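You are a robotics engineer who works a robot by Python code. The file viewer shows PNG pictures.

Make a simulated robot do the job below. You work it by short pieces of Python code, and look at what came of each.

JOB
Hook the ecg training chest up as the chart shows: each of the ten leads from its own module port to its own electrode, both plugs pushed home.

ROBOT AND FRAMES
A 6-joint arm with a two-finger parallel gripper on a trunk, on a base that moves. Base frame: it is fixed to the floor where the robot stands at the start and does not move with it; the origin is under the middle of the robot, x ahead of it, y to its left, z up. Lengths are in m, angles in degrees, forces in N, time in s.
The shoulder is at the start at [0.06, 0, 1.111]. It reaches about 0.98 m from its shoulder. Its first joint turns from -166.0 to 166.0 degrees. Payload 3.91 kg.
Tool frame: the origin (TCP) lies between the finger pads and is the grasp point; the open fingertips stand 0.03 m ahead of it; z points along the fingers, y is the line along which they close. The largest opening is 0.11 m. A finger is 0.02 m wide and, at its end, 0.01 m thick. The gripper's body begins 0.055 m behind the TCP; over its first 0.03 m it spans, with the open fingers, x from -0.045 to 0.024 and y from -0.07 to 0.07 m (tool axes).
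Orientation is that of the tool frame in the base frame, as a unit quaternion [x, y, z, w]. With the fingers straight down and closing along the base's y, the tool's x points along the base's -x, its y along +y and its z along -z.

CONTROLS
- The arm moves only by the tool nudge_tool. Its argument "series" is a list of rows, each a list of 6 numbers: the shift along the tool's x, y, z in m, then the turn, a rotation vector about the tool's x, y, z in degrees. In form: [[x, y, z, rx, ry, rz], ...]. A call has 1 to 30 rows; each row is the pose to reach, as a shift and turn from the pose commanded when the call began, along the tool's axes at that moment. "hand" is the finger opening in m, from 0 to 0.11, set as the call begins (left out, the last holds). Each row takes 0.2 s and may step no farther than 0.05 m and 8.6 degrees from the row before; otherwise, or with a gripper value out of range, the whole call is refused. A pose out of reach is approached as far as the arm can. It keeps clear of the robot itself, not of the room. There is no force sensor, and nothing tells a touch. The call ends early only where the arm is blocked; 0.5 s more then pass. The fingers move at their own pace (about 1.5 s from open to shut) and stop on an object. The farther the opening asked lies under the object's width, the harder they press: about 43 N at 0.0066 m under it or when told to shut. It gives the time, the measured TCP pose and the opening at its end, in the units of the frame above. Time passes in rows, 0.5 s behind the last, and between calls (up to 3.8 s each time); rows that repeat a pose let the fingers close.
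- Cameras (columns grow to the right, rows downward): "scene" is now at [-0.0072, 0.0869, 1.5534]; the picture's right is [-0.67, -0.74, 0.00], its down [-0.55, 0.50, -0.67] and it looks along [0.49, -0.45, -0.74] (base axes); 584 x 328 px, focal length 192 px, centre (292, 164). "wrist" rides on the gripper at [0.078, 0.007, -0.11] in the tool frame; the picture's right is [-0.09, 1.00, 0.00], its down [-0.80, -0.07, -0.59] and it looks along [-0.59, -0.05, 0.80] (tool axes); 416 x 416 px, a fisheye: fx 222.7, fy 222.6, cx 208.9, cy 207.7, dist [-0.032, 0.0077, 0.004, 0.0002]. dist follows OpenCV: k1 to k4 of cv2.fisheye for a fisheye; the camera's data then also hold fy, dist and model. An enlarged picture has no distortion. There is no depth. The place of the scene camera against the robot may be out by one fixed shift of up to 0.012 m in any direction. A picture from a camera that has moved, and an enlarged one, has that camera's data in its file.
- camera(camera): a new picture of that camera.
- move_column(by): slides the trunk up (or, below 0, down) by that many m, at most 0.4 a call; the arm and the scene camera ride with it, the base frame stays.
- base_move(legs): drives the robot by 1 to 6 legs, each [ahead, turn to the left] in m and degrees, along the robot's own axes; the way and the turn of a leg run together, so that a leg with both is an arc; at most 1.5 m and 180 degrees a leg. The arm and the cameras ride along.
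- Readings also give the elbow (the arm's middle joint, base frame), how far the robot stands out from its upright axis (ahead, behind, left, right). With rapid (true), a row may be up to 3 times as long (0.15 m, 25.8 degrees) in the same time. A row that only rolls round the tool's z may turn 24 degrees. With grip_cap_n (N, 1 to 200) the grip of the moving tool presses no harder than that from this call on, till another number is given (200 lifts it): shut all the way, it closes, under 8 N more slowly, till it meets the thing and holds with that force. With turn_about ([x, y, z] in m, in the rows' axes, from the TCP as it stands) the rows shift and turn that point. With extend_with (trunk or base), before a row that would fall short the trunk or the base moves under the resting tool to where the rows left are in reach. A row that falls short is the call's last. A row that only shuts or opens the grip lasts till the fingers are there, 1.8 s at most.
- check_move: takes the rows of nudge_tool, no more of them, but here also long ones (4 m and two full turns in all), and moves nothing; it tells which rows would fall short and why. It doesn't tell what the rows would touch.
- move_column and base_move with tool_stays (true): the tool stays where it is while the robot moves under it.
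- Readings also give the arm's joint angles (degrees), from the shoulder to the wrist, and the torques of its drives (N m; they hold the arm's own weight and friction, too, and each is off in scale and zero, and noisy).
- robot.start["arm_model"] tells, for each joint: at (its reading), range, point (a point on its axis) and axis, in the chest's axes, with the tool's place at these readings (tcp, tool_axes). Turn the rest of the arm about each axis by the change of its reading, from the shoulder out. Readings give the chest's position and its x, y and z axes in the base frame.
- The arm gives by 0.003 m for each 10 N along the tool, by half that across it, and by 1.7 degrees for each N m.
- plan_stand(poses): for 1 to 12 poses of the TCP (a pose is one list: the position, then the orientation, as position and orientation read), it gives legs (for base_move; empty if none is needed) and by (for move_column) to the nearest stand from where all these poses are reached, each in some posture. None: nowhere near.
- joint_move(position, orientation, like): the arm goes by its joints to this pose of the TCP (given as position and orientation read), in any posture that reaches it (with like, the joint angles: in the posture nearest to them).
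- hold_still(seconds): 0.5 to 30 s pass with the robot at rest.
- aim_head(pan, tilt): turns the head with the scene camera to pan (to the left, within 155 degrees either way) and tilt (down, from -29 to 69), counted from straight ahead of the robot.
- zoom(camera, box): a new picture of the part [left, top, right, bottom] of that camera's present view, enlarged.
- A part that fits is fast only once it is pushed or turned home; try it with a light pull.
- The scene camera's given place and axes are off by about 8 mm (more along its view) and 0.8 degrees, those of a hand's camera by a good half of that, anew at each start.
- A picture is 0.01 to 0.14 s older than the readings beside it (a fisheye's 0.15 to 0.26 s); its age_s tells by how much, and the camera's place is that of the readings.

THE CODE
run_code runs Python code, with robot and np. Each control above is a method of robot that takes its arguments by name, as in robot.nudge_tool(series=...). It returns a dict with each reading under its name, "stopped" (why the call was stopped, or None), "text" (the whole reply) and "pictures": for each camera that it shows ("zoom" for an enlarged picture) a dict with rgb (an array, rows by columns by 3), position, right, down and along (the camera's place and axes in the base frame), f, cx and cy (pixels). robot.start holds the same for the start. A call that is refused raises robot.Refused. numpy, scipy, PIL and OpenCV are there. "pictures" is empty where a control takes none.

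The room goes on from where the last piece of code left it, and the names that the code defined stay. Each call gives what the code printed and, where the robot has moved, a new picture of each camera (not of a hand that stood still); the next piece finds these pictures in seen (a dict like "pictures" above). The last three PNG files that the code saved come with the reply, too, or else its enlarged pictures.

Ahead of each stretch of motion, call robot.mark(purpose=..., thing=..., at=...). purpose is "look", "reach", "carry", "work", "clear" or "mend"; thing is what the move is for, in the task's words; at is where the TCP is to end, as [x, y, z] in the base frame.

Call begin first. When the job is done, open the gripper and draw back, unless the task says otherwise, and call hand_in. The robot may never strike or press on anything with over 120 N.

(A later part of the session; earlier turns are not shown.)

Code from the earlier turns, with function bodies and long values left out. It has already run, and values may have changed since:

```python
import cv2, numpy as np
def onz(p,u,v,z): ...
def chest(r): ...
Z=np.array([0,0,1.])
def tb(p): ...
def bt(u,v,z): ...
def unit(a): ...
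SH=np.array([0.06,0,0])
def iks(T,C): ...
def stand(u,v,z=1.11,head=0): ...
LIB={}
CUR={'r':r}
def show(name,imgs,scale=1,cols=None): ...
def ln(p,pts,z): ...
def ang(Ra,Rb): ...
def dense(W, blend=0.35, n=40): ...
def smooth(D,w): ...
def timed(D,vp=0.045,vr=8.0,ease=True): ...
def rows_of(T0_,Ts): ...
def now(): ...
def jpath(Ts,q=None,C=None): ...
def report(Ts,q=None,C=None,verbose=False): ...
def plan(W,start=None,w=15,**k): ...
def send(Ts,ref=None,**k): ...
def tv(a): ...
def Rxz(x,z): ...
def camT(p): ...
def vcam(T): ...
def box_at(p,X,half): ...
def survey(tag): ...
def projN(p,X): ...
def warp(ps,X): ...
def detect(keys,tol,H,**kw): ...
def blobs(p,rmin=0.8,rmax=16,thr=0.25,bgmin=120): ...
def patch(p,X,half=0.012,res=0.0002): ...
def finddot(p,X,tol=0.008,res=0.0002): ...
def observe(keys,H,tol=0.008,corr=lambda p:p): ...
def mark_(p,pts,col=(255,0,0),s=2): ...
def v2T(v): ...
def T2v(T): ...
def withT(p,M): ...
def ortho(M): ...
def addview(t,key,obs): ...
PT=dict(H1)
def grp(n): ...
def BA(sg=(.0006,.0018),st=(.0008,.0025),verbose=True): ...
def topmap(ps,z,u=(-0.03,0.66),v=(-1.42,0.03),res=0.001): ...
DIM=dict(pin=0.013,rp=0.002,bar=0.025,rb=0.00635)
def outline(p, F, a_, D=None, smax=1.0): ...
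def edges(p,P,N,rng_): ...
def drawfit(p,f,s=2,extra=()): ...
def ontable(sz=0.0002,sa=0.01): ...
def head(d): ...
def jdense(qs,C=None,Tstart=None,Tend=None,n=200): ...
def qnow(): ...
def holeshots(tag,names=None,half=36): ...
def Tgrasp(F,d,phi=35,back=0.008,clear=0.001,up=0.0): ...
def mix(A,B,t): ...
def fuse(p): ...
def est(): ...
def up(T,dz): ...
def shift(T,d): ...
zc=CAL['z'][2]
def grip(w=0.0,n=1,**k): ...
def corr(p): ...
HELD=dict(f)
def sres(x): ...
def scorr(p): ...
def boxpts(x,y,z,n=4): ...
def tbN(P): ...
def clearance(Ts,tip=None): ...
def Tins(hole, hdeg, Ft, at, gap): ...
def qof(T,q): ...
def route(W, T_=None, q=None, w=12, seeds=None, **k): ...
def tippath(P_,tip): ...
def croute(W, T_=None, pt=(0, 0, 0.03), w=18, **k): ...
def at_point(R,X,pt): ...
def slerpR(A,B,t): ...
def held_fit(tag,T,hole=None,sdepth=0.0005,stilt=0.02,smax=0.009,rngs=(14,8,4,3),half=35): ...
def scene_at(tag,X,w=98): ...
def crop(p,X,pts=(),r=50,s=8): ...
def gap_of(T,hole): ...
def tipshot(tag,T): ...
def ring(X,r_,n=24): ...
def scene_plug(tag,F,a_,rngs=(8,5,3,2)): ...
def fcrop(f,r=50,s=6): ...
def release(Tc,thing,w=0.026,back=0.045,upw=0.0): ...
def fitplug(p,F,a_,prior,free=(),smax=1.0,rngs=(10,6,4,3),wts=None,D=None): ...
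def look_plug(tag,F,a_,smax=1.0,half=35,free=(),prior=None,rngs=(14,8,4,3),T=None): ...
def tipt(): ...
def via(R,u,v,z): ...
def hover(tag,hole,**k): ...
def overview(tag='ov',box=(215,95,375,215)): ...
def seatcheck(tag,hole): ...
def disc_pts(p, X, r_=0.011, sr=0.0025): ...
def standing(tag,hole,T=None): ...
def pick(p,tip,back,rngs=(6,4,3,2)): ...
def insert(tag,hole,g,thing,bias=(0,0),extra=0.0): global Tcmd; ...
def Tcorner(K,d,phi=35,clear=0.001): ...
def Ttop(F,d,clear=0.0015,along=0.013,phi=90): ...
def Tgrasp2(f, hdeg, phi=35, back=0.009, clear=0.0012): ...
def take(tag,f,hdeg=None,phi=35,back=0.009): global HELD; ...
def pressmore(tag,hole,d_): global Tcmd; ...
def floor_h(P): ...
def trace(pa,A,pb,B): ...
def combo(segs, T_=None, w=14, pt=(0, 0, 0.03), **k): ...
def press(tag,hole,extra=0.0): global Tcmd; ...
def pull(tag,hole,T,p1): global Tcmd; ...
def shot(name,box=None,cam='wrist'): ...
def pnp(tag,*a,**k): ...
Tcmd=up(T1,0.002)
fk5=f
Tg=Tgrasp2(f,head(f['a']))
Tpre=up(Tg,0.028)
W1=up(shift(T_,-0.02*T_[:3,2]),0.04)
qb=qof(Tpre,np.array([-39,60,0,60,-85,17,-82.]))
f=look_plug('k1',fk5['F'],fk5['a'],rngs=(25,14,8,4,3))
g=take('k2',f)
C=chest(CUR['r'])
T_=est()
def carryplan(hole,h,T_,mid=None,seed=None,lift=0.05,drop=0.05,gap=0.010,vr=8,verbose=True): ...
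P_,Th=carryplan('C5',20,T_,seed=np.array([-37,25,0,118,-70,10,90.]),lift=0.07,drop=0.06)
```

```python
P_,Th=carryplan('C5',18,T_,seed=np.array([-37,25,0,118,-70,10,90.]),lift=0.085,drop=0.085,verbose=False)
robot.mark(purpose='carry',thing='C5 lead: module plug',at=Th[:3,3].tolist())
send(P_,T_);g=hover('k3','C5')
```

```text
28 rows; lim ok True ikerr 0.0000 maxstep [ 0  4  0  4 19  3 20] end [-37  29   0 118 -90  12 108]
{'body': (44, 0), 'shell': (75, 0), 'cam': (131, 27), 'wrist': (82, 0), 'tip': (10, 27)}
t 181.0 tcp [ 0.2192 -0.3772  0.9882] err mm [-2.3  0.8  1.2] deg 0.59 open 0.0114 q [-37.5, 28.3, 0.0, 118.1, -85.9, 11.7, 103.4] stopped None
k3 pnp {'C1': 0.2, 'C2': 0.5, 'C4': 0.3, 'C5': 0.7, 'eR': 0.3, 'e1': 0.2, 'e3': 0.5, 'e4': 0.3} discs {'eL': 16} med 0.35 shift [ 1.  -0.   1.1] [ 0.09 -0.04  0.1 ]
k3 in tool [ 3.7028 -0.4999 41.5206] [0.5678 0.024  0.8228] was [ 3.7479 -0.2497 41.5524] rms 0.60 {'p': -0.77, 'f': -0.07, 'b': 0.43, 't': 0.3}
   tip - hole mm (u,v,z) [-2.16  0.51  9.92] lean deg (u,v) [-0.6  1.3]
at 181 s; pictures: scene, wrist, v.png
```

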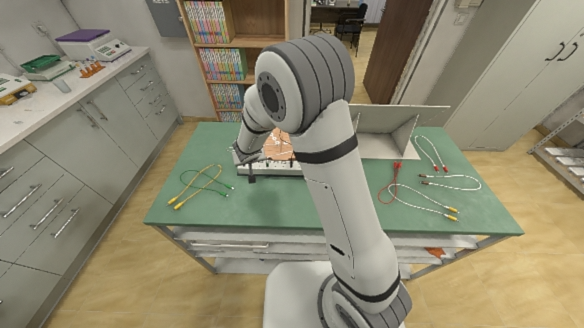

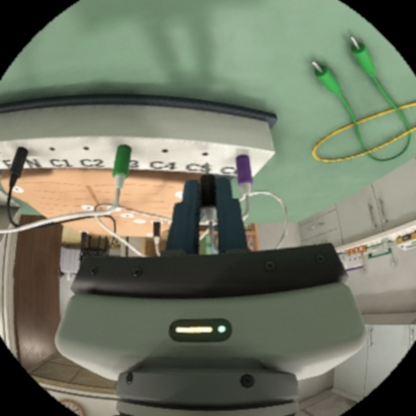

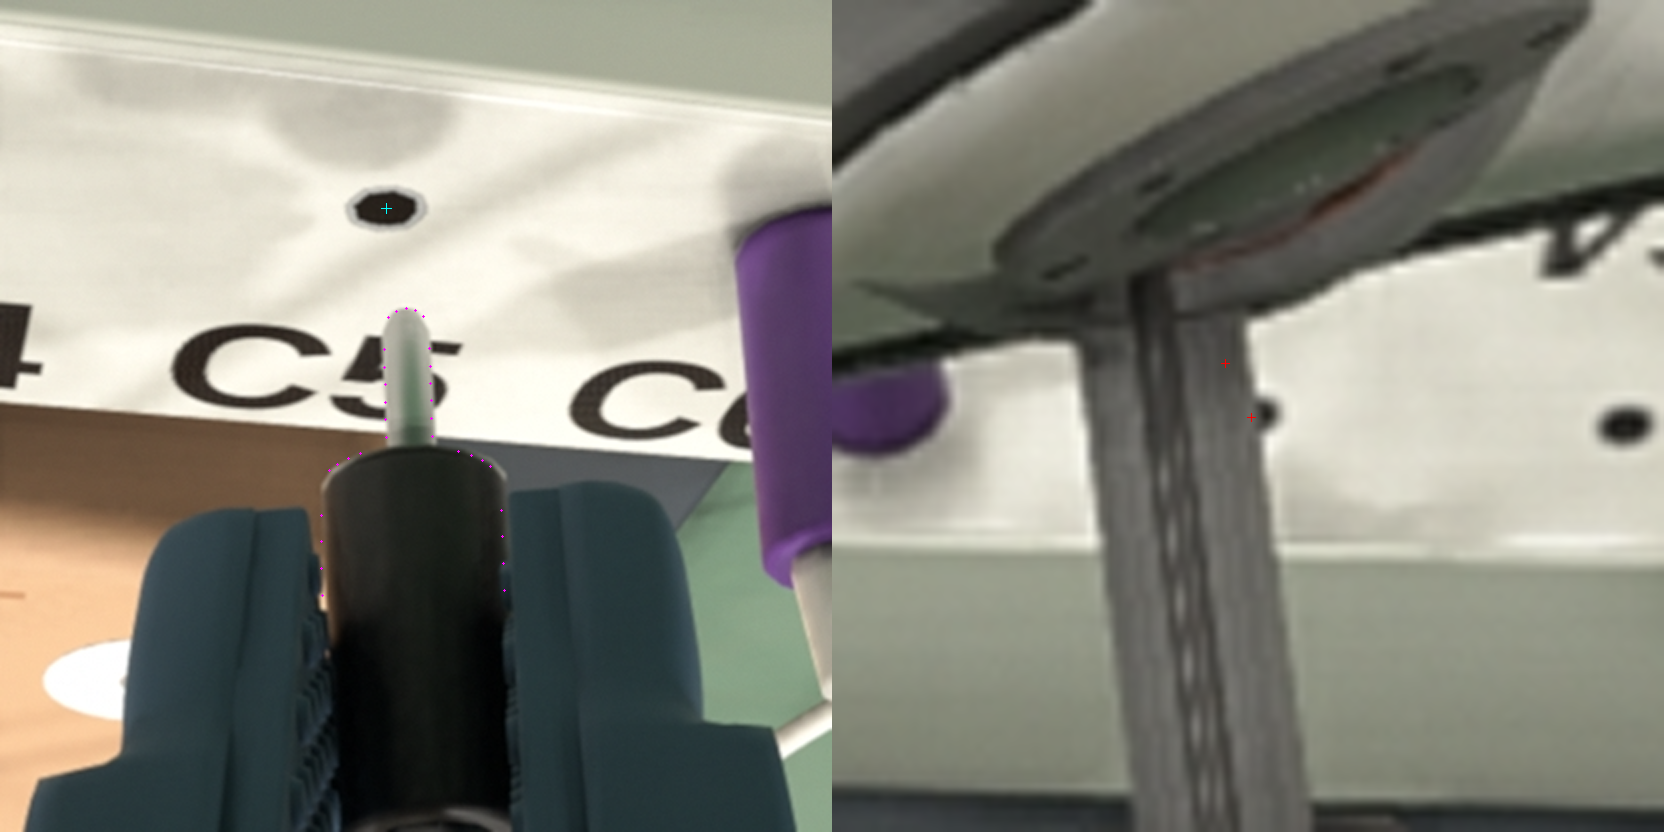

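```python
T=insert('k4','C5',g,'C5 lead: module plug')
```

```text
t 182.4 tcp [ 0.2209 -0.378   0.9713] err mm [-0.9 -0.1  1.2] deg 0.25 open 0.0114 q [-37.3, 30.4, 0.0, 118.3, -97.9, 11.9, 115.6] stopped None
k4a pnp {'C1': 0.3, 'C2': 0.2, 'C4': 0.0, 'eF': 0.2, 'e1': 0.3, 'e3': 0.1, 'e4': 0.1} discs {} med 0.00 shift [-0.4 -0.5 -0.7] [0.03 0.02 0.01]
   short of cmd mm [-0.5 -0.1  1.6] front - hole [-0.21 -0.32  8.55] tq [0.37, -15.47, 0.15, -3.78, -0.16, -0.07, -0.07]
t 183.5 tcp [ 0.2203 -0.3776  0.9632] err mm [-1.5  0.3 13.4] deg 1.65 open 0.0114 q [-37.4, 31.8, 0.0, 118.7, -109.9, 13.0, 127.7] stopped None
k4b pnp {'C1': 0.4, 'C2': 0.5, 'C4': 0.2, 'e1': 0.6} discs {} med 0.00 shift [ 0.7 -0.7  0.2] [0.03 0.12 0.04]
   short of cmd mm [-1.1 -0.4 12.6] front - hole [-0.07 -0.39 -0.27] tq [0.89, -3.12, 0.08, 3.66, 0.46, -1.83, -0.1]
t 184.2 tcp [ 0.2223 -0.3788  0.9636] err mm [ 0.5 -0.8 -1.8] deg 0.16 open 0.0114 q [-37.2, 31.1, 0.0, 118.3, -100.6, 11.7, 118.1] stopped None
k4c pnp {'C1': 0.3, 'C2': 0.4, 'C4': 0.2, 'e1': 0.4, 'e3': 0.5, 'e4': 0.4} discs {} med 0.00 shift [ 1.8 -0.1  0.9] [ 0.15 -0.23  0.11]
   short of cmd mm [-0.1 -0.  -2.6] front - hole [ 0.15 -0.3  -0.32] tq [1.68, -19.87, 0.11, -6.46, -0.29, 0.69, -0.11]
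at 184 s; pictures: scene, wrist, v.png
```

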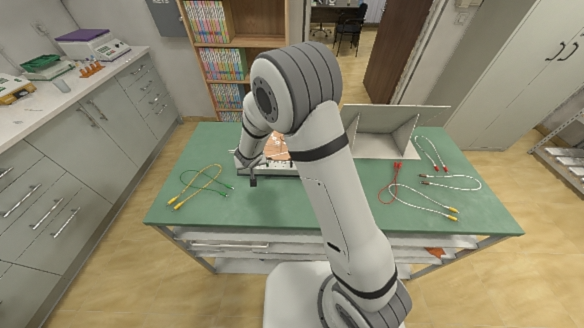

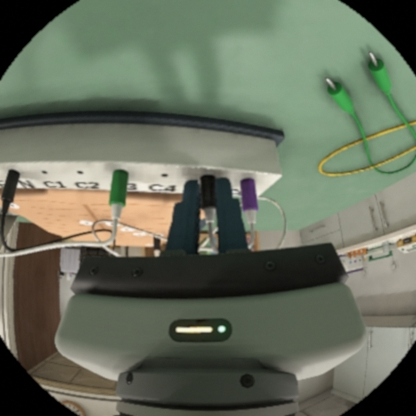

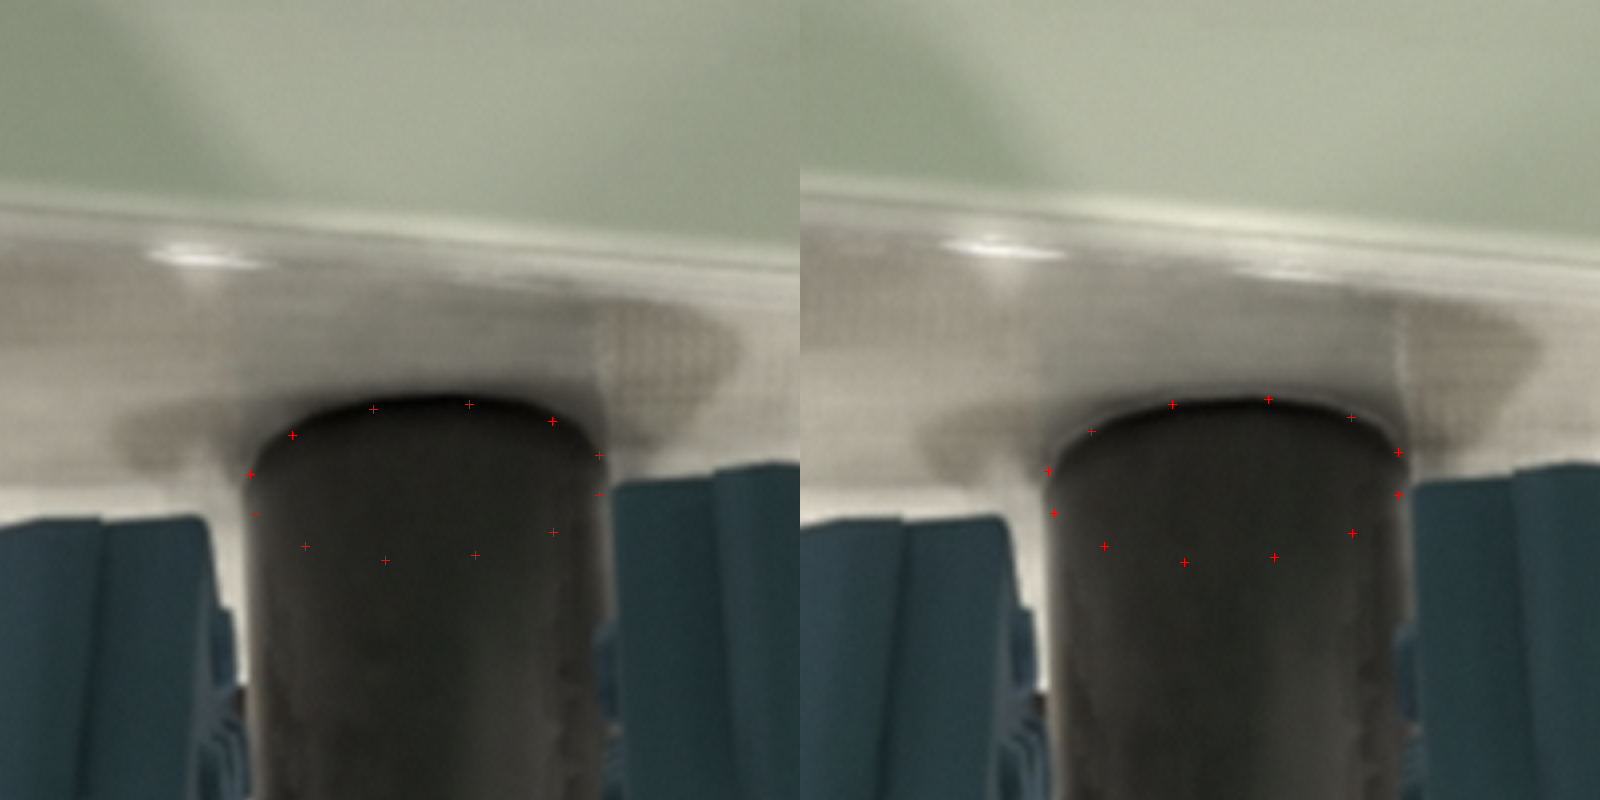

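```python
Tr=release(Tcmd,'C5 lead: module plug',w=0.02,back=0.04)
T=pnp('k5',add=False)
fs=[standing('k5',h_,T) for h_ in ('C5','C6','C3')]
show('v',[crop(x['p'],PT[h_]+0.004*Z,ring(PT[h_],DIM['rb'],12),90,3) for x,h_ in zip(fs,('C5','C6','C3'))])
ov=overview('ov',(195,110,375,240))
```

```text
t 185.7 tcp [ 0.1988 -0.385   0.9991] err mm [-1.4 -0.1  0.7] deg 0.21 open 0.0207 q [-38.3, 25.0, 0.0, 121.9, -87.1, 12.1, 105.3] stopped None
k5 pnp {'F': 0.2, 'C1': 0.4, 'C2': 0.3, 'C4': 0.2, 'eF': 0.3, 'e1': 0.2, 'e3': 0.1, 'e4': 0.1} discs {} med 0.00 shift [ 1.7 -0.2  0.4] [ 0.04 -0.09 -0.01]
C5 front mm [-0.02 -0.08 -0.05] rear z 25.19 lean [-0.   0.1]
C6 front mm [-0.1  -0.13 -0.59] rear z 25.72 lean [0.  0.5]
C3 front mm [-0.13 -0.01 -0.24] rear z 25.38 lean [ 0.2 -0. ]
at 186 s; pictures: scene, wrist, v.png, v2.png
```

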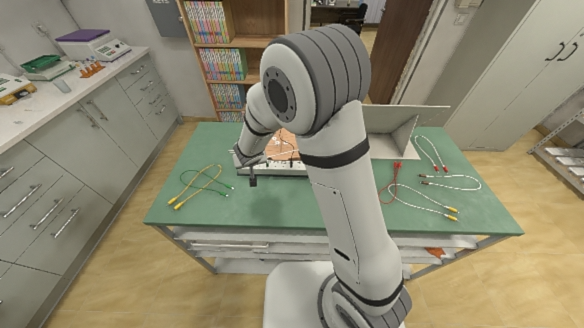

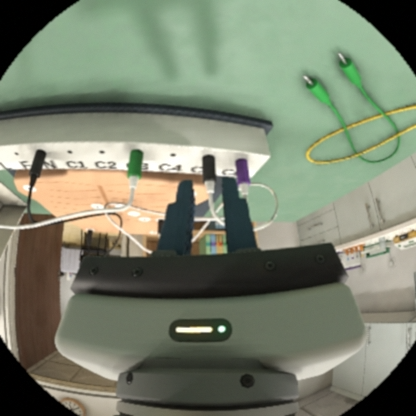

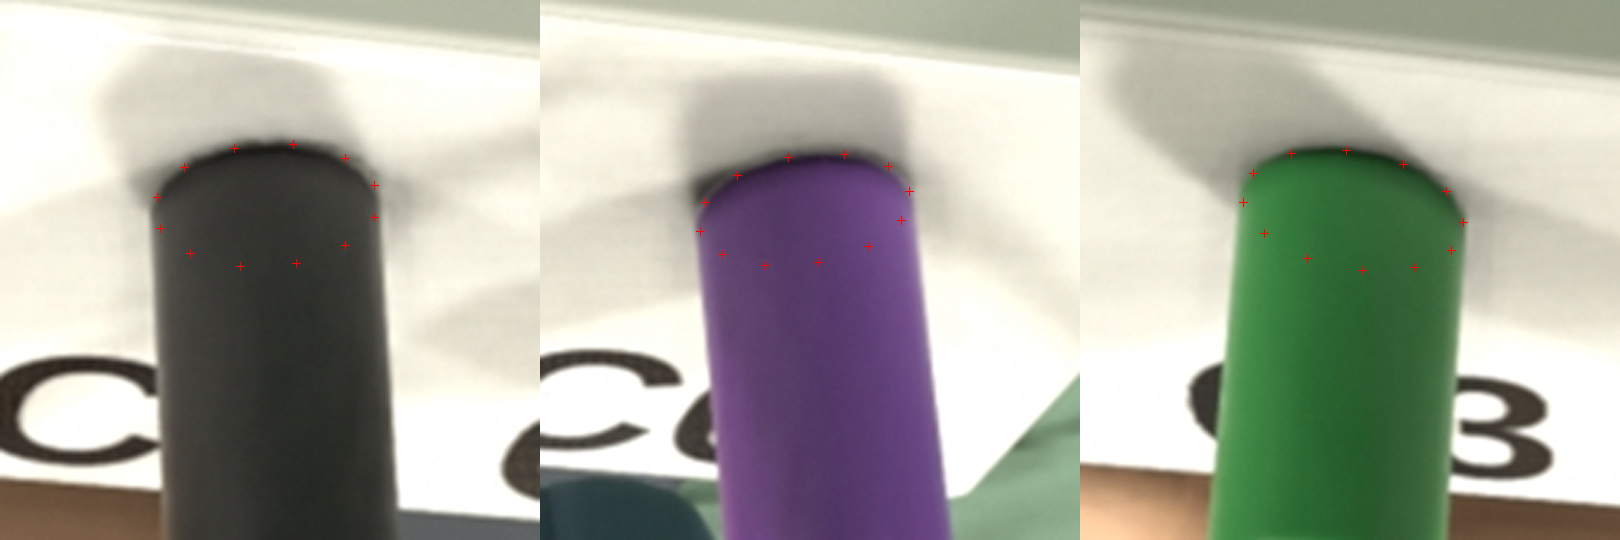

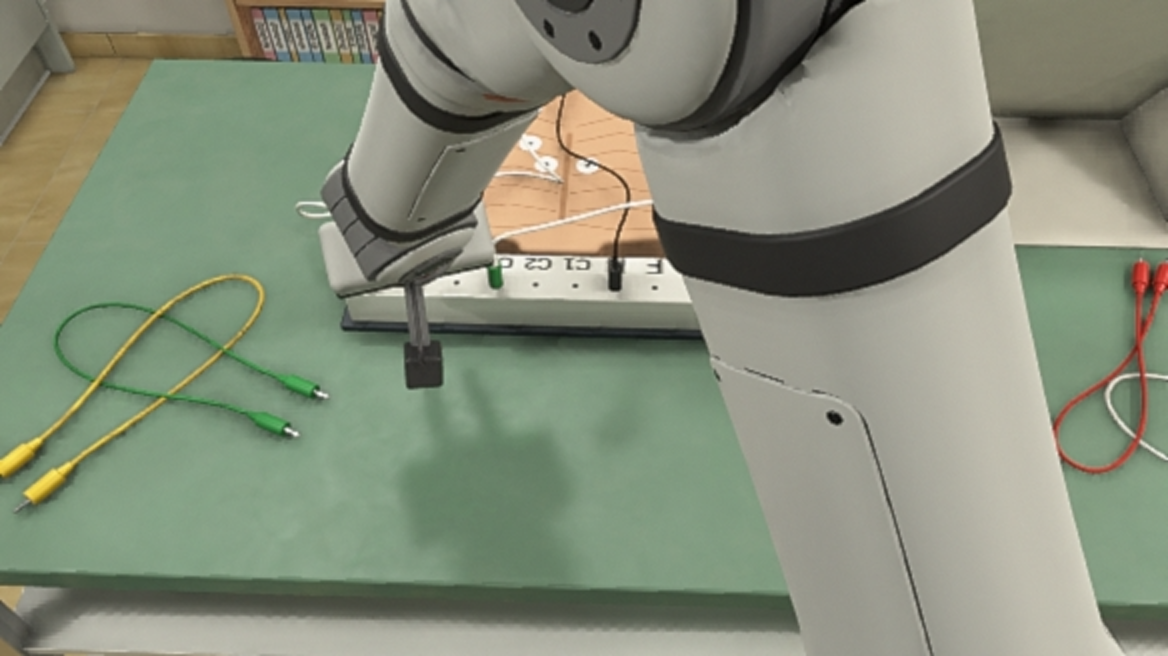

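```python
Ft0=np.array([0.0042,0,0.0410]);at0=unit([np.sin(np.radians(35)),0,np.cos(np.radians(35))])
Tq=Tins(PT['C6'],15,Ft0,at0,-DIM['pin']+0.0005)
Tb=shift(Tq,-0.045*Tq[:3,2])
P_,T_=croute([shift(T,-0.006*T[:3,2]),Tb,Tq],T,w=12,vp=0.022);report(P_)
robot.mark(purpose='reach',thing='C6 lead: module plug',at=Tq[:3,3].tolist())
send(P_,T_,hand=0.024)
T=pnp('k6',add=False);print(np.round(1000*(np.linalg.inv(T)@np.r_[PT['C6'],1])[:3],1))
show('v',[mark_(LIB['k6'],[],s=2)])
```

```text
5 rows; lim ok True ikerr 0.0000 maxstep [2 3 0 3 4 2 3] end [-41  34   0 114 -87  15 110]
t 187.1 tcp [ 0.2237 -0.3399  0.965 ] err mm [1.4 3.2 1.6] deg 0.41 open 0.0247 q [-41.2, 33.5, 0.0, 113.5, -87.5, 15.4, 110.4] stopped None
k6 pnp {'C1': 0.3, 'C2': 0.3, 'C4': 0.4, 'eR': 0.3, 'e2': 0.3, 'e3': 0.5} discs {'eL': 16} med 0.26 shift [ 1.7 -1.5 -0.7] [ 0.09 -0.03  0.13]
[ 6.9 -1.3 42.5]
at 187 s; pictures: scene, wrist, v.png
```

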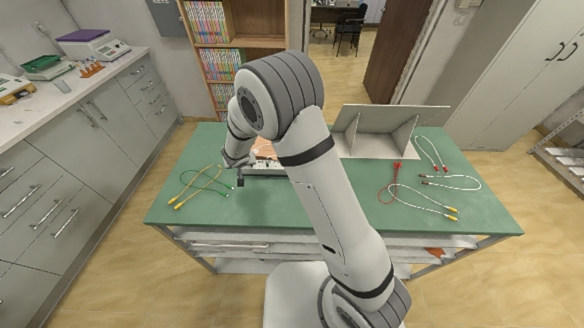

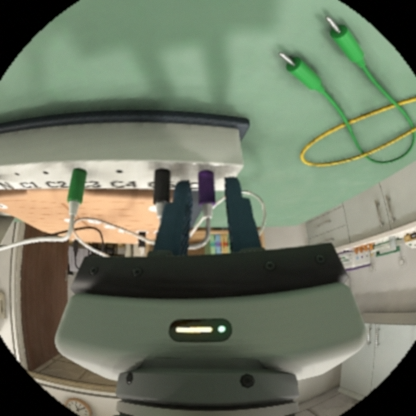

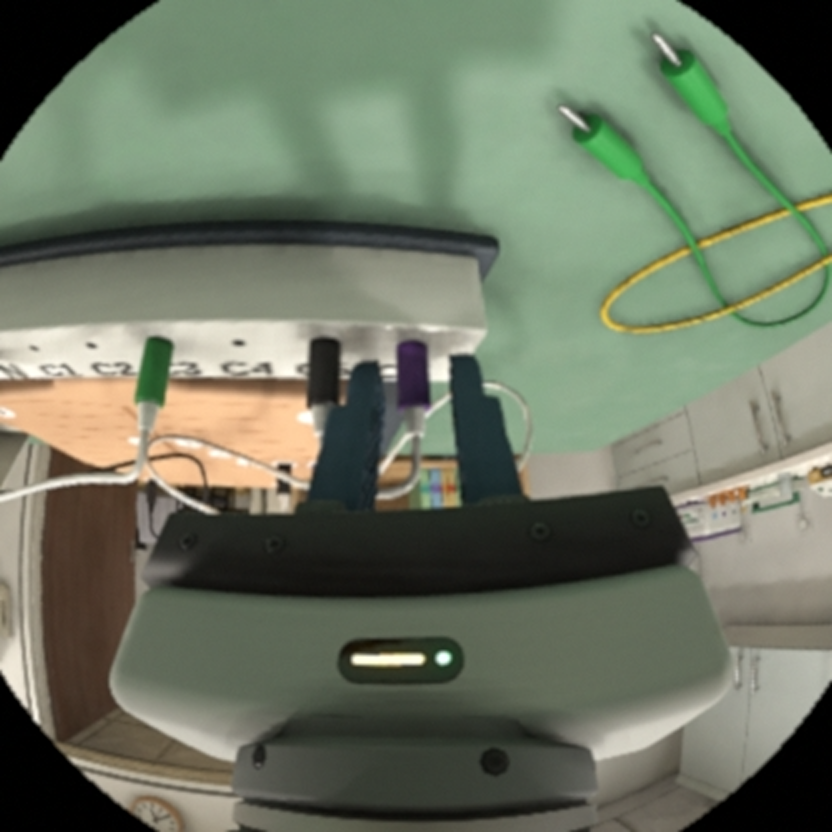

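```python
def regrip_press(tag,hole,thing,T,over=None):
    global Tcmd
    x=(np.linalg.inv(T)@np.r_[PT[hole],1])[:3];a_=T[:3,:3].T@(-Z)
    dz=(x-Ft0)@a_
    T1=up(shift(T,x[1]*T[:3,1]),-max(dz-0.0005,0))
    robot.mark(purpose='work',thing=thing,at=T1[:3,3].tolist())
    send([T1],T,hand=0.0);Tcmd=T1
    T2=pnp(tag+'g',add=False);x=(np.linalg.inv(T2)@np.r_[PT[hole],1])[:3];print('hole in tool',x*1000,'open',CUR['r']['opening'])
    HELD.update(Ft=x-0.0005*a_,at=a_)
    c=chest(CUR['r']);r_=np.linalg.norm((PT[hole]-(c@np.r_[SH,1])[:3])[:2]);over=over or (0.0090+(r_-0.52)*0.025)*1.25
    Tn=Tcmd.copy();Tn[2,3]=T2[2,3]-over-0.0005
    send([mix(Tcmd,Tn,t) for t in (1/3,2/3,1)]+[Tn],Tcmd);Tcmd=Tn
    T3,p1=seatcheck(tag+'b',hole);CUR['seat']=(T3,p1);return T3,p1
T3,p1=regrip_press('k7','C6','C6 lead: module plug',T)
show('v',[crop(p1,PT['C6'],ring(PT['C6'],DIM['rb'],12),100,4)])
```

```text
t 187.8 tcp [ 0.2236 -0.3425  0.963 ] err mm [ 0.2  0.3 -0.2] deg 0.39 open 0.0113 q [-41.1, 33.7, 0.0, 113.6, -88.3, 15.6, 111.6] stopped None
k7g pnp {'C1': 0.4, 'C2': 0.3, 'C4': 0.4, 'eR': 0.3, 'e2': 0.2, 'e3': 0.2} discs {'eL': 24} med 0.38 shift [ 0.8 -0.8  0.8] [ 0.04 -0.08  0.02]
hole in tool [ 5.3748  0.1258 40.0146] open 0.0113
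t 188.7 tcp [ 0.2237 -0.3425  0.9623] err mm [ 0.3  0.3 14.2] deg 1.57 open 0.0113 q [-41.3, 34.1, 0.0, 114.2, -96.0, 16.3, 119.5] stopped None
k7b pnp {'C1': 0.3, 'C2': 0.0, 'C4': 0.4} discs {'eL': 20} med 0.63 shift [ 1.7 -0.1  0.3] [0.02 0.16 0.04]
   short of cmd mm [-0.5 -0.  13.5] front - hole [ 0.02  0.15 -0.08] tq [0.55, -2.67, 0.09, 6.29, 0.87, -1.61, -0.03]
at 189 s; pictures: scene, wrist, v.png
```

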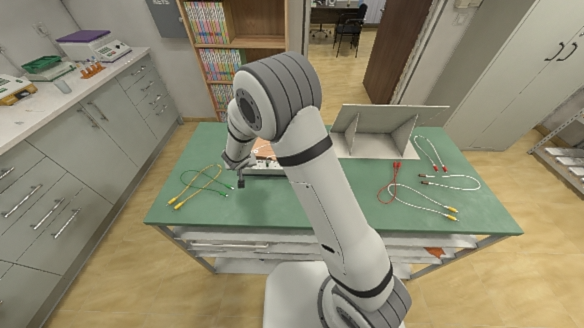

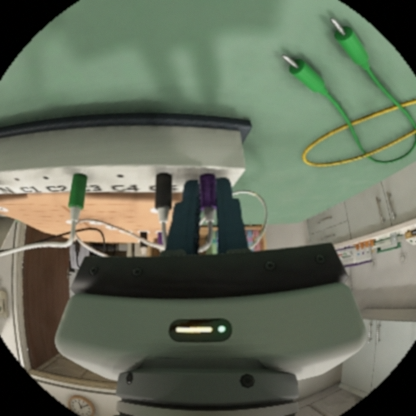

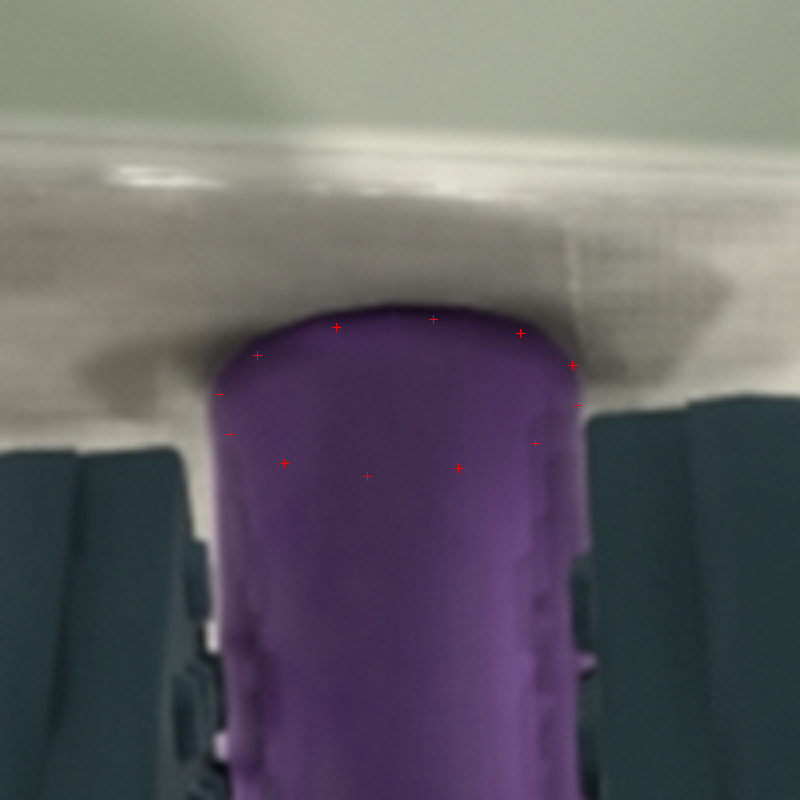

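```python
T=pull('k7','C6',T3,p1)
Tr=release(Tcmd,'C6 lead: module plug',w=0.02,back=0.05)
T=pnp('k8',add=False)
fs=[standing('k8',h_,T) for h_ in ('C5','C6','C3')]
pR=scorr(shot('pR',(370,120,500,235),'scene'));show('v2',[pR],2.5)
```

```text
t 189.5 tcp [ 0.2231 -0.3432  0.9629] err mm [-0.3 -0.3 -1.7] deg 0.30 open 0.0113 q [-41.1, 33.6, 0.0, 113.7, -88.0, 15.4, 111.3] stopped None
k7c pnp {'C1': 0.5, 'C2': 0.5, 'C4': 0.7, 'eR': 0.3, 'e2': 0.4, 'e3': 0.5} discs {'eL': 23} med 0.38 shift [ 1.2 -0.2  0.5] [ 0.14 -0.24  0.04]
   short of cmd mm [ 0.2  0.2 -2.4] front - hole [0.04 0.22 0.16] tq [3.02, -19.91, 0.02, -6.34, -0.34, 1.05, -0.1]
t 190.9 tcp [ 0.1975 -0.3483  1.0044] err mm [ 2.   2.1 -1. ] deg 0.30 open 0.0202 q [-42.7, 26.7, 0.0, 117.5, -76.3, 16.8, 100.5] stopped None
k8 pnp {'C1': 0.2, 'C2': 0.3, 'C4': 0.2, 'eL': 0.2, 'e2': 0.1, 'e3': 0.1, 'e4': 0.1} discs {'eL': 29} med 0.52 shift [0.5 0.2 1.4] [-0.02 -0.03  0.13]
C5 front mm [-0.02  0.01  0.02] rear z 25.75 lean [-0.  0.]
C6 front mm [-0.17  0.02 -0.07] rear z 25.85 lean [0.1 0.5]
C3 front mm [-0.07  0.1  -0.18] rear z 25.64 lean [0.3 0.3]
at 191 s; pictures: scene, wrist, v.png, v2.png
```

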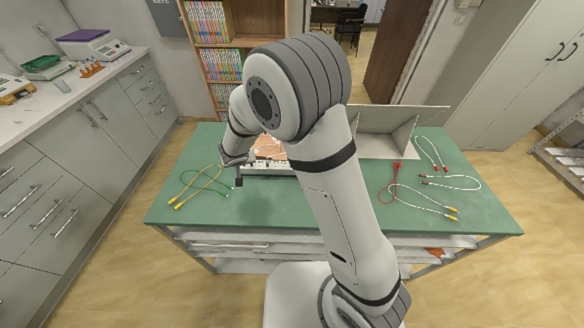

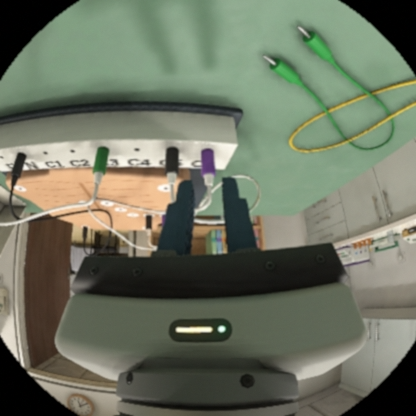

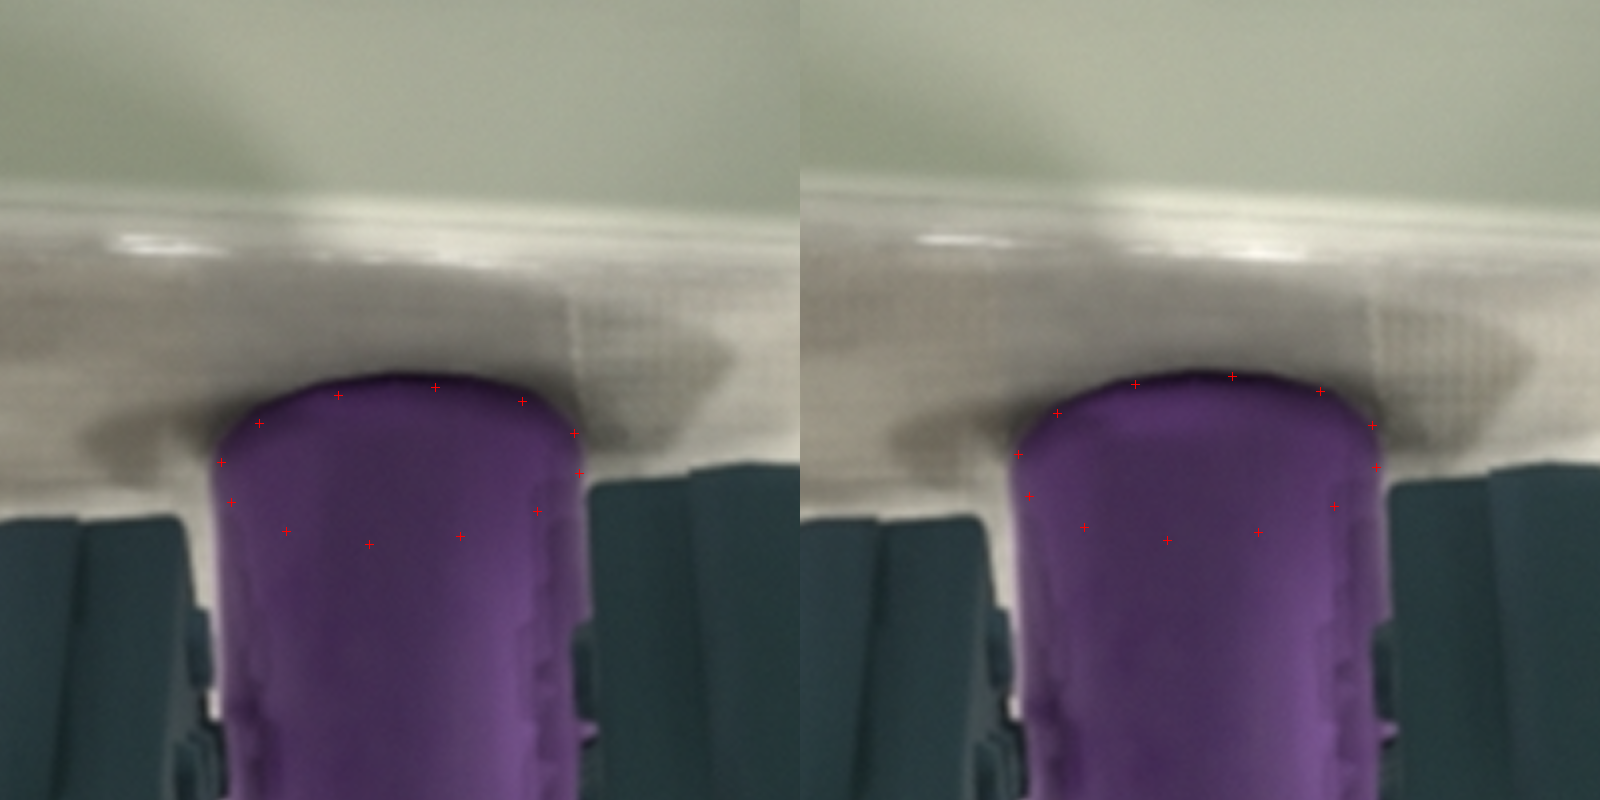

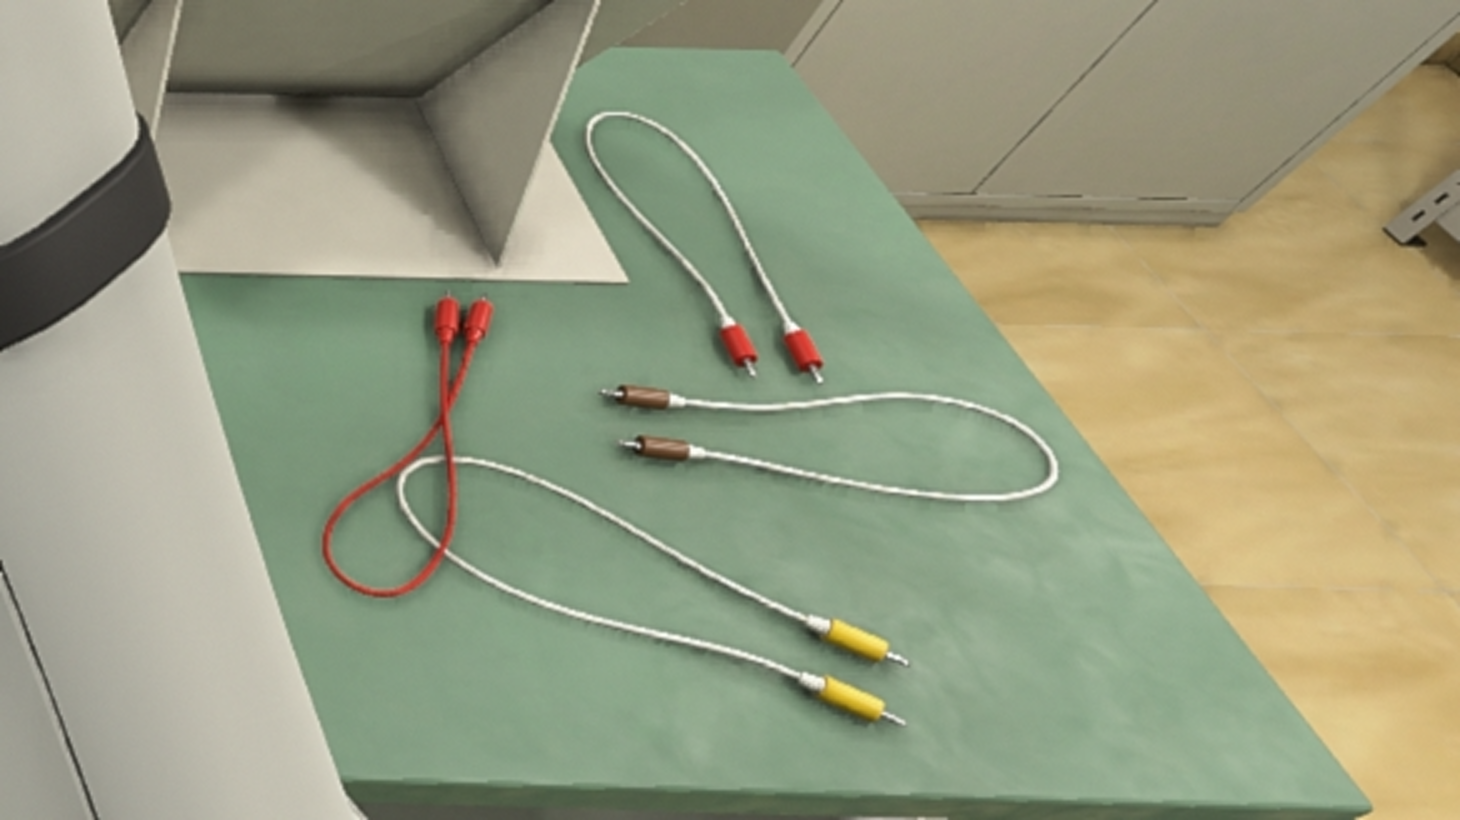

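```python
import linecache
ks=[k for k in linecache.cache if str(k).startswith('code')]
print(len(ks),ks[-3:])
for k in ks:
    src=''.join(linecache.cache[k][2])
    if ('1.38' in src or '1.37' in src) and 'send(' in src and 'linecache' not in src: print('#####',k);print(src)
s=2.5
fb2=pick(pR,(619/s,443/s),(689/s,450/s));fb1=pick(pR,(600/s,393/s),(670/s,400/s))
C=chest(CUR['r'])
for f in (fb1,fb2):
    print(tb(f['F']),head(f['a']),f['rms'])
    for phi in (35,40,45):
        o,d=iks(Tgrasp2(f,head(f['a']),phi),C);print(phi,round(d,3),[np.round(x).astype(int) for x in o])
```

```text
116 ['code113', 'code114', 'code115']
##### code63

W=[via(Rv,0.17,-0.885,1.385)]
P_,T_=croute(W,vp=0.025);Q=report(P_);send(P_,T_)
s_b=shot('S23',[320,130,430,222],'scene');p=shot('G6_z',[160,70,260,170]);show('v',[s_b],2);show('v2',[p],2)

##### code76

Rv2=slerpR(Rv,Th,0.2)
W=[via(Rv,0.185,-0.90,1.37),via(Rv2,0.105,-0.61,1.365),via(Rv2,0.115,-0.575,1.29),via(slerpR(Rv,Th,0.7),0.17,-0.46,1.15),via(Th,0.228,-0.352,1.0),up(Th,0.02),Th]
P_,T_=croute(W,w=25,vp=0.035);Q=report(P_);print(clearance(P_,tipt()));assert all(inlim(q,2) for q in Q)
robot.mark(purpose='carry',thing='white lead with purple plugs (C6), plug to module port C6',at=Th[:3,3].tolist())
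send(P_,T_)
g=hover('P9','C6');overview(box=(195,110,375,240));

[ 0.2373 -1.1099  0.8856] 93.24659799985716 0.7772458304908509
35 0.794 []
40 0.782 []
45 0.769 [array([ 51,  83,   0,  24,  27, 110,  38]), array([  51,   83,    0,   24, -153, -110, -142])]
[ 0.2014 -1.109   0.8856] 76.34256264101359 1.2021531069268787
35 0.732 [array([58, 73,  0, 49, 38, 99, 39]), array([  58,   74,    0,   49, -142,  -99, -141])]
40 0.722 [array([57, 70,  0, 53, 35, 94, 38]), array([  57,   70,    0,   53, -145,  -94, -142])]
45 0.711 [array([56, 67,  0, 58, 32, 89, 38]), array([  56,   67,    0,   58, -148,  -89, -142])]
at 191 s; pictures: none, as the robot has not moved
```

```python
Tg=Tgrasp2(fb2,head(fb2['a']));Tpre=up(Tg,0.028)
T_=T
qb=qof(Tpre,np.array([58,73,0,49,38,99,39.]))
W1=up(shift(T_,-0.02*T_[:3,2]),0.03)
P_,T_=route([W1,up(Tpre,0.05),Tpre],T_,seeds=[None,qb,qb]);report(P_,verbose=True);print(clearance(P_,[0,0,0.03]))
show('v',[drawfit(pR,fb2,s=4)[500:900,800:1400]],2)
```

```text
27 rows; lim ok True ikerr 0.0000 maxstep [ 6  5  0  4 17  4 14] end [ 58  71   0  50  38 101  40]
[ 0.1934 -0.3494  1.0247] [-43  24   0 118 -71  17  94]
[ 0.1862 -0.3647  1.0455] [-43  21   0 117 -54  21  81]
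[ 0.1935 -0.3878  1.0412] [-40  22   0 116 -45  25  76]
[ 0.2049 -0.4134  1.0386] [-37  22   0 114 -38  29  73]
[ 0.2174 -0.4404  1.037 ] [-34  23   0 113 -32  32  71]
[ 0.2298 -0.4684  1.0361] [-30  24   0 111 -26  36  69]
[ 0.2418 -0.4972  1.0358] [-26  25   0 108 -21  40  67]
[ 0.2531 -0.5268  1.0361] [-22  26   0 106 -16  43  65]
[ 0.2637 -0.5573  1.0371] [-18  27   0 104 -12  47  64]
[ 0.2736 -0.5889  1.0386] [-13  28   0 101  -7  51  63]
[ 0.2826 -0.6219  1.0409] [-8 29  0 98 -3 55 61]
[ 0.2906 -0.6565  1.0438] [-3 31  0 95  1 59 60]
[ 0.2974 -0.6933  1.0473] [ 2 32  0 92  5 63 59]
[ 0.3026 -0.7326  1.0515] [ 8 34  0 89  9 67 58]
[ 0.3057 -0.7748  1.056 ] [14 36  0 86 13 71 57]
[ 0.3059 -0.8179  1.0605] [19 38  0 82 17 75 56]
[ 0.3031 -0.861   1.0645] [25 40  0 79 20 79 55]
[ 0.297  -0.9038  1.0676] [30 42  0 75 23 83 54]
[ 0.2877 -0.946   1.0694] [35 44  0 72 26 87 53]
[ 0.2752 -0.9875  1.0694] [40 47  0 69 29 90 52]
[ 0.2595 -1.0278  1.0666] [44 50  0 65 31 94 51]
[ 0.2411 -1.0664  1.0599] [49 53  0 62 34 97 50]
[ 0.2209 -1.1022  1.0464] [ 53  56   0  58  36 100  48]
[ 0.2021 -1.131   1.0208] [ 56  61   0  54  37 102  45]
[ 0.1939 -1.1425  0.9805] [ 58  66   0  52  38 103  42]
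[ 0.1933 -1.1435  0.9481] [ 58  69   0  50  38 101  41]
[ 0.1931 -1.1434  0.9329] [ 58  71   0  50  38 101  40]
{'body': (8, 14), 'shell': (39, 14), 'cam': (167, 0), 'wrist': (87, 26), 'tip': (36, 26)}
at 191 s; pictures: v.png
```

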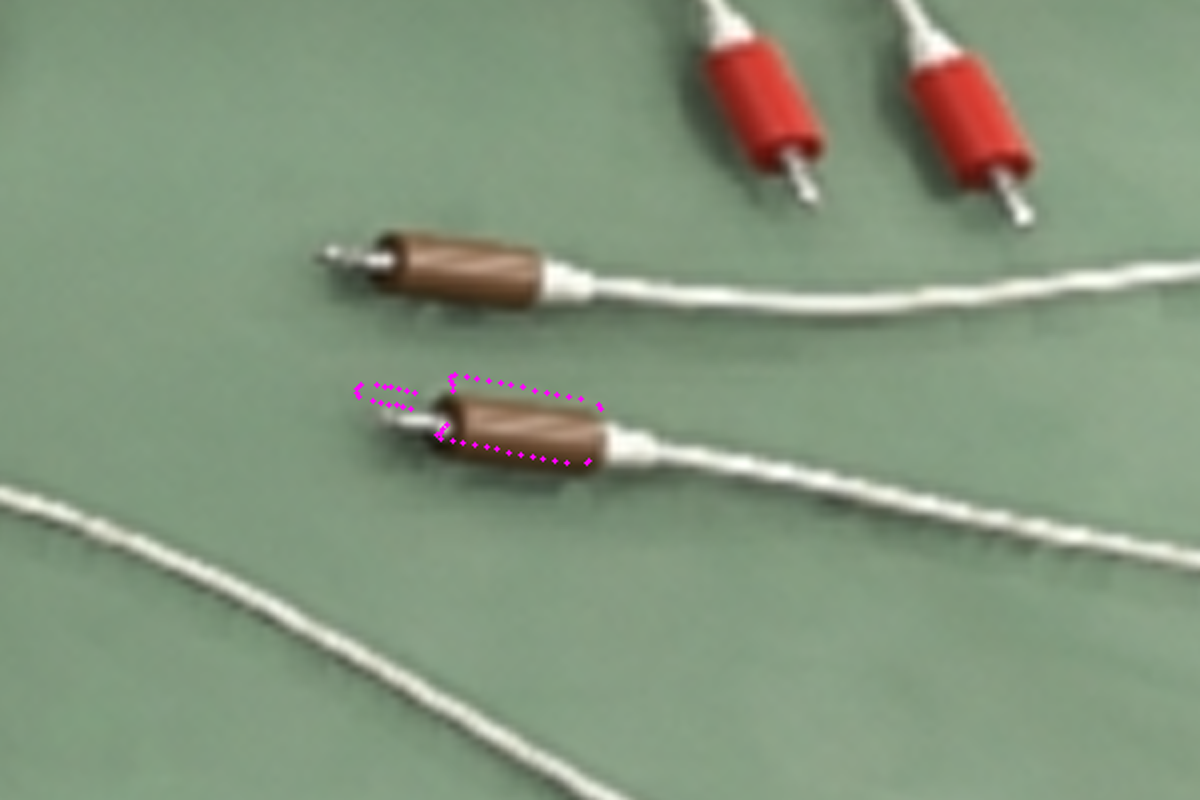

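```python
def manual(p,tip,back):
    A_=onz(p,*tip,zc);B_=onz(p,*back,zc);d_=unit(A_-B_);print('len',np.linalg.norm(A_-B_));return dict(F=(A_+B_)/2+0.006*d_,a=d_,p=p)
fb2=manual(pR,(247.25,177.0),(275.0,180.2));print(tb(fb2['F']),head(fb2['a']))
for hh in (head(fb2['a']),80):
    Tg=Tgrasp2(fb2,hh);print(iks(Tg,C))
Tg=Tgrasp2(fb2,80);Tpre=up(Tg,0.028);qb=qof(Tpre,np.array([58,73,0,49,38,99,39.]))
P_,T_=combo([('c',[W1]),('j',up(Tpre,0.07),qb),('c',[Tpre])],T_,w=20);report(P_,verbose=True);print(clearance(P_,[0,0,0.03]))
```

```text
len 0.039845663291471066
[ 0.1968 -1.1105  0.8856] 82.46155849962715
([array([ 57.0116,  76.7039,   0.    ,  41.8165,  34.5857, 105.1273,  37.5144]), array([  57.0142,   76.7348,    0.    ,   41.7895, -145.4161, -105.1276, -142.4828])], np.float64(0.7461633954772603))
([array([ 57.4682,  75.3517,   0.    ,  44.7436,  35.6977, 102.8331,  38.0533]), array([  57.4708,   75.3826,    0.    ,   44.7166, -144.3039, -102.8328, -141.943 ])], np.float64(0.7407180302811582))
25 rows; lim ok True ikerr 0.0000 maxstep [7 7 0 9 9 6 7] end [ 57  73   0  46  36 104  39]
[ 0.1923 -0.3508  1.0246] [-43  24   0 118 -69  18  93]
[ 0.1861 -0.3764  1.0481] [-43  20   0 119 -60  23  88]
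[ 0.186  -0.4052  1.0474] [-41  20   0 120 -57  28  90]
[ 0.1866 -0.4344  1.0461] [-40  19   0 120 -53  32  91]
[ 0.1878 -0.4643  1.0449] [-37  19   0 120 -49  35  91]
[ 0.1894 -0.495   1.0438] [-34  19   0 120 -45  39  91]
[ 0.1914 -0.5266  1.0426] [-31  19   0 119 -40  42  89]
[ 0.1937 -0.5591  1.0414] [-26  19   0 118 -35  44  87]
[ 0.1961 -0.5928  1.0402] [-22  20   0 117 -30  47  84]
[ 0.1986 -0.6276  1.0388] [-16  20   0 116 -25  49  81]
[ 0.201  -0.6636  1.0374] [-10  21   0 114 -20  52  77]
[ 0.2031 -0.7008  1.0359] [ -4  23   0 112 -15  55  73]
[ 0.2049 -0.7391  1.0341] [  2  24   0 109 -10  58  69]
[ 0.2062 -0.7784  1.0322] [  9  26   0 106  -5  61  65]
[ 0.2069 -0.8187  1.03  ] [ 16  29   0 102  -1  65  61]
[ 0.2069 -0.8597  1.0276] [22 32  0 98  4 69 57]
[ 0.2062 -0.9013  1.0248] [28 35  0 93  8 74 53]
[ 0.2048 -0.9432  1.0218] [34 39  0 88 12 79 49]
[ 0.2028 -0.9852  1.0184] [40 44  0 82 17 84 46]
[ 0.2003 -1.0272  1.0148] [45 49  0 75 21 90 44]
[ 0.1974 -1.0689  1.0109] [50 54  0 67 26 96 42]
[ 0.1941 -1.1102  1.0063] [ 54  60   0  57  31 102  41]
[ 0.1915 -1.1425  0.9805] [ 57  68   0  48  36 106  41]
[ 0.1913 -1.1455  0.9482] [ 57  71   0  47  36 105  39]
[ 0.1913 -1.1455  0.9329] [ 57  73   0  46  36 104  39]
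{'body': (48, 24), 'shell': (79, 24), 'cam': (168, 0), 'wrist': (87, 24), 'tip': (36, 24)}
at 191 s; pictures: none, as the robot has not moved
```

```python
robot.mark(purpose='reach',thing='C4 lead (white, brown plugs): module plug',at=Tg[:3,3].tolist())
send(P_,T_,hand=0.03)
f=look_plug('b1',fb2['F'],fb2['a'],rngs=(30,20,14,8,4,3));show('v',[drawfit(f['p'],f),mark_(LIB['b1'],[],s=2)]);overview('ov',(195,100,375,235));
```

```text
t 196.4 tcp [ 0.1938 -1.145   0.937 ] err mm [2.5 0.5 4.1] deg 0.20 open 0.0307 q [57.2, 72.3, 0.0, 45.9, 35.9, 104.3, 39.1] stopped None
b1 pnp {} discs {} med 0.00 shift [0. 0. 0.] [0. 0. 0.]
b1 F [ 0.1972 -1.11    0.8856] head 81.0 az -0.000 rms 0.90 {'t': 2.39, 'f': -0.07, 'b': -0.64, 'r': 1.09, 'p': 2.59} {} in tool [-21.7277  -3.6336  58.3178] [ 0.5752 -0.0116  0.8179] corner 33.2
at 196 s; pictures: scene, wrist, v.png, v2.png
```

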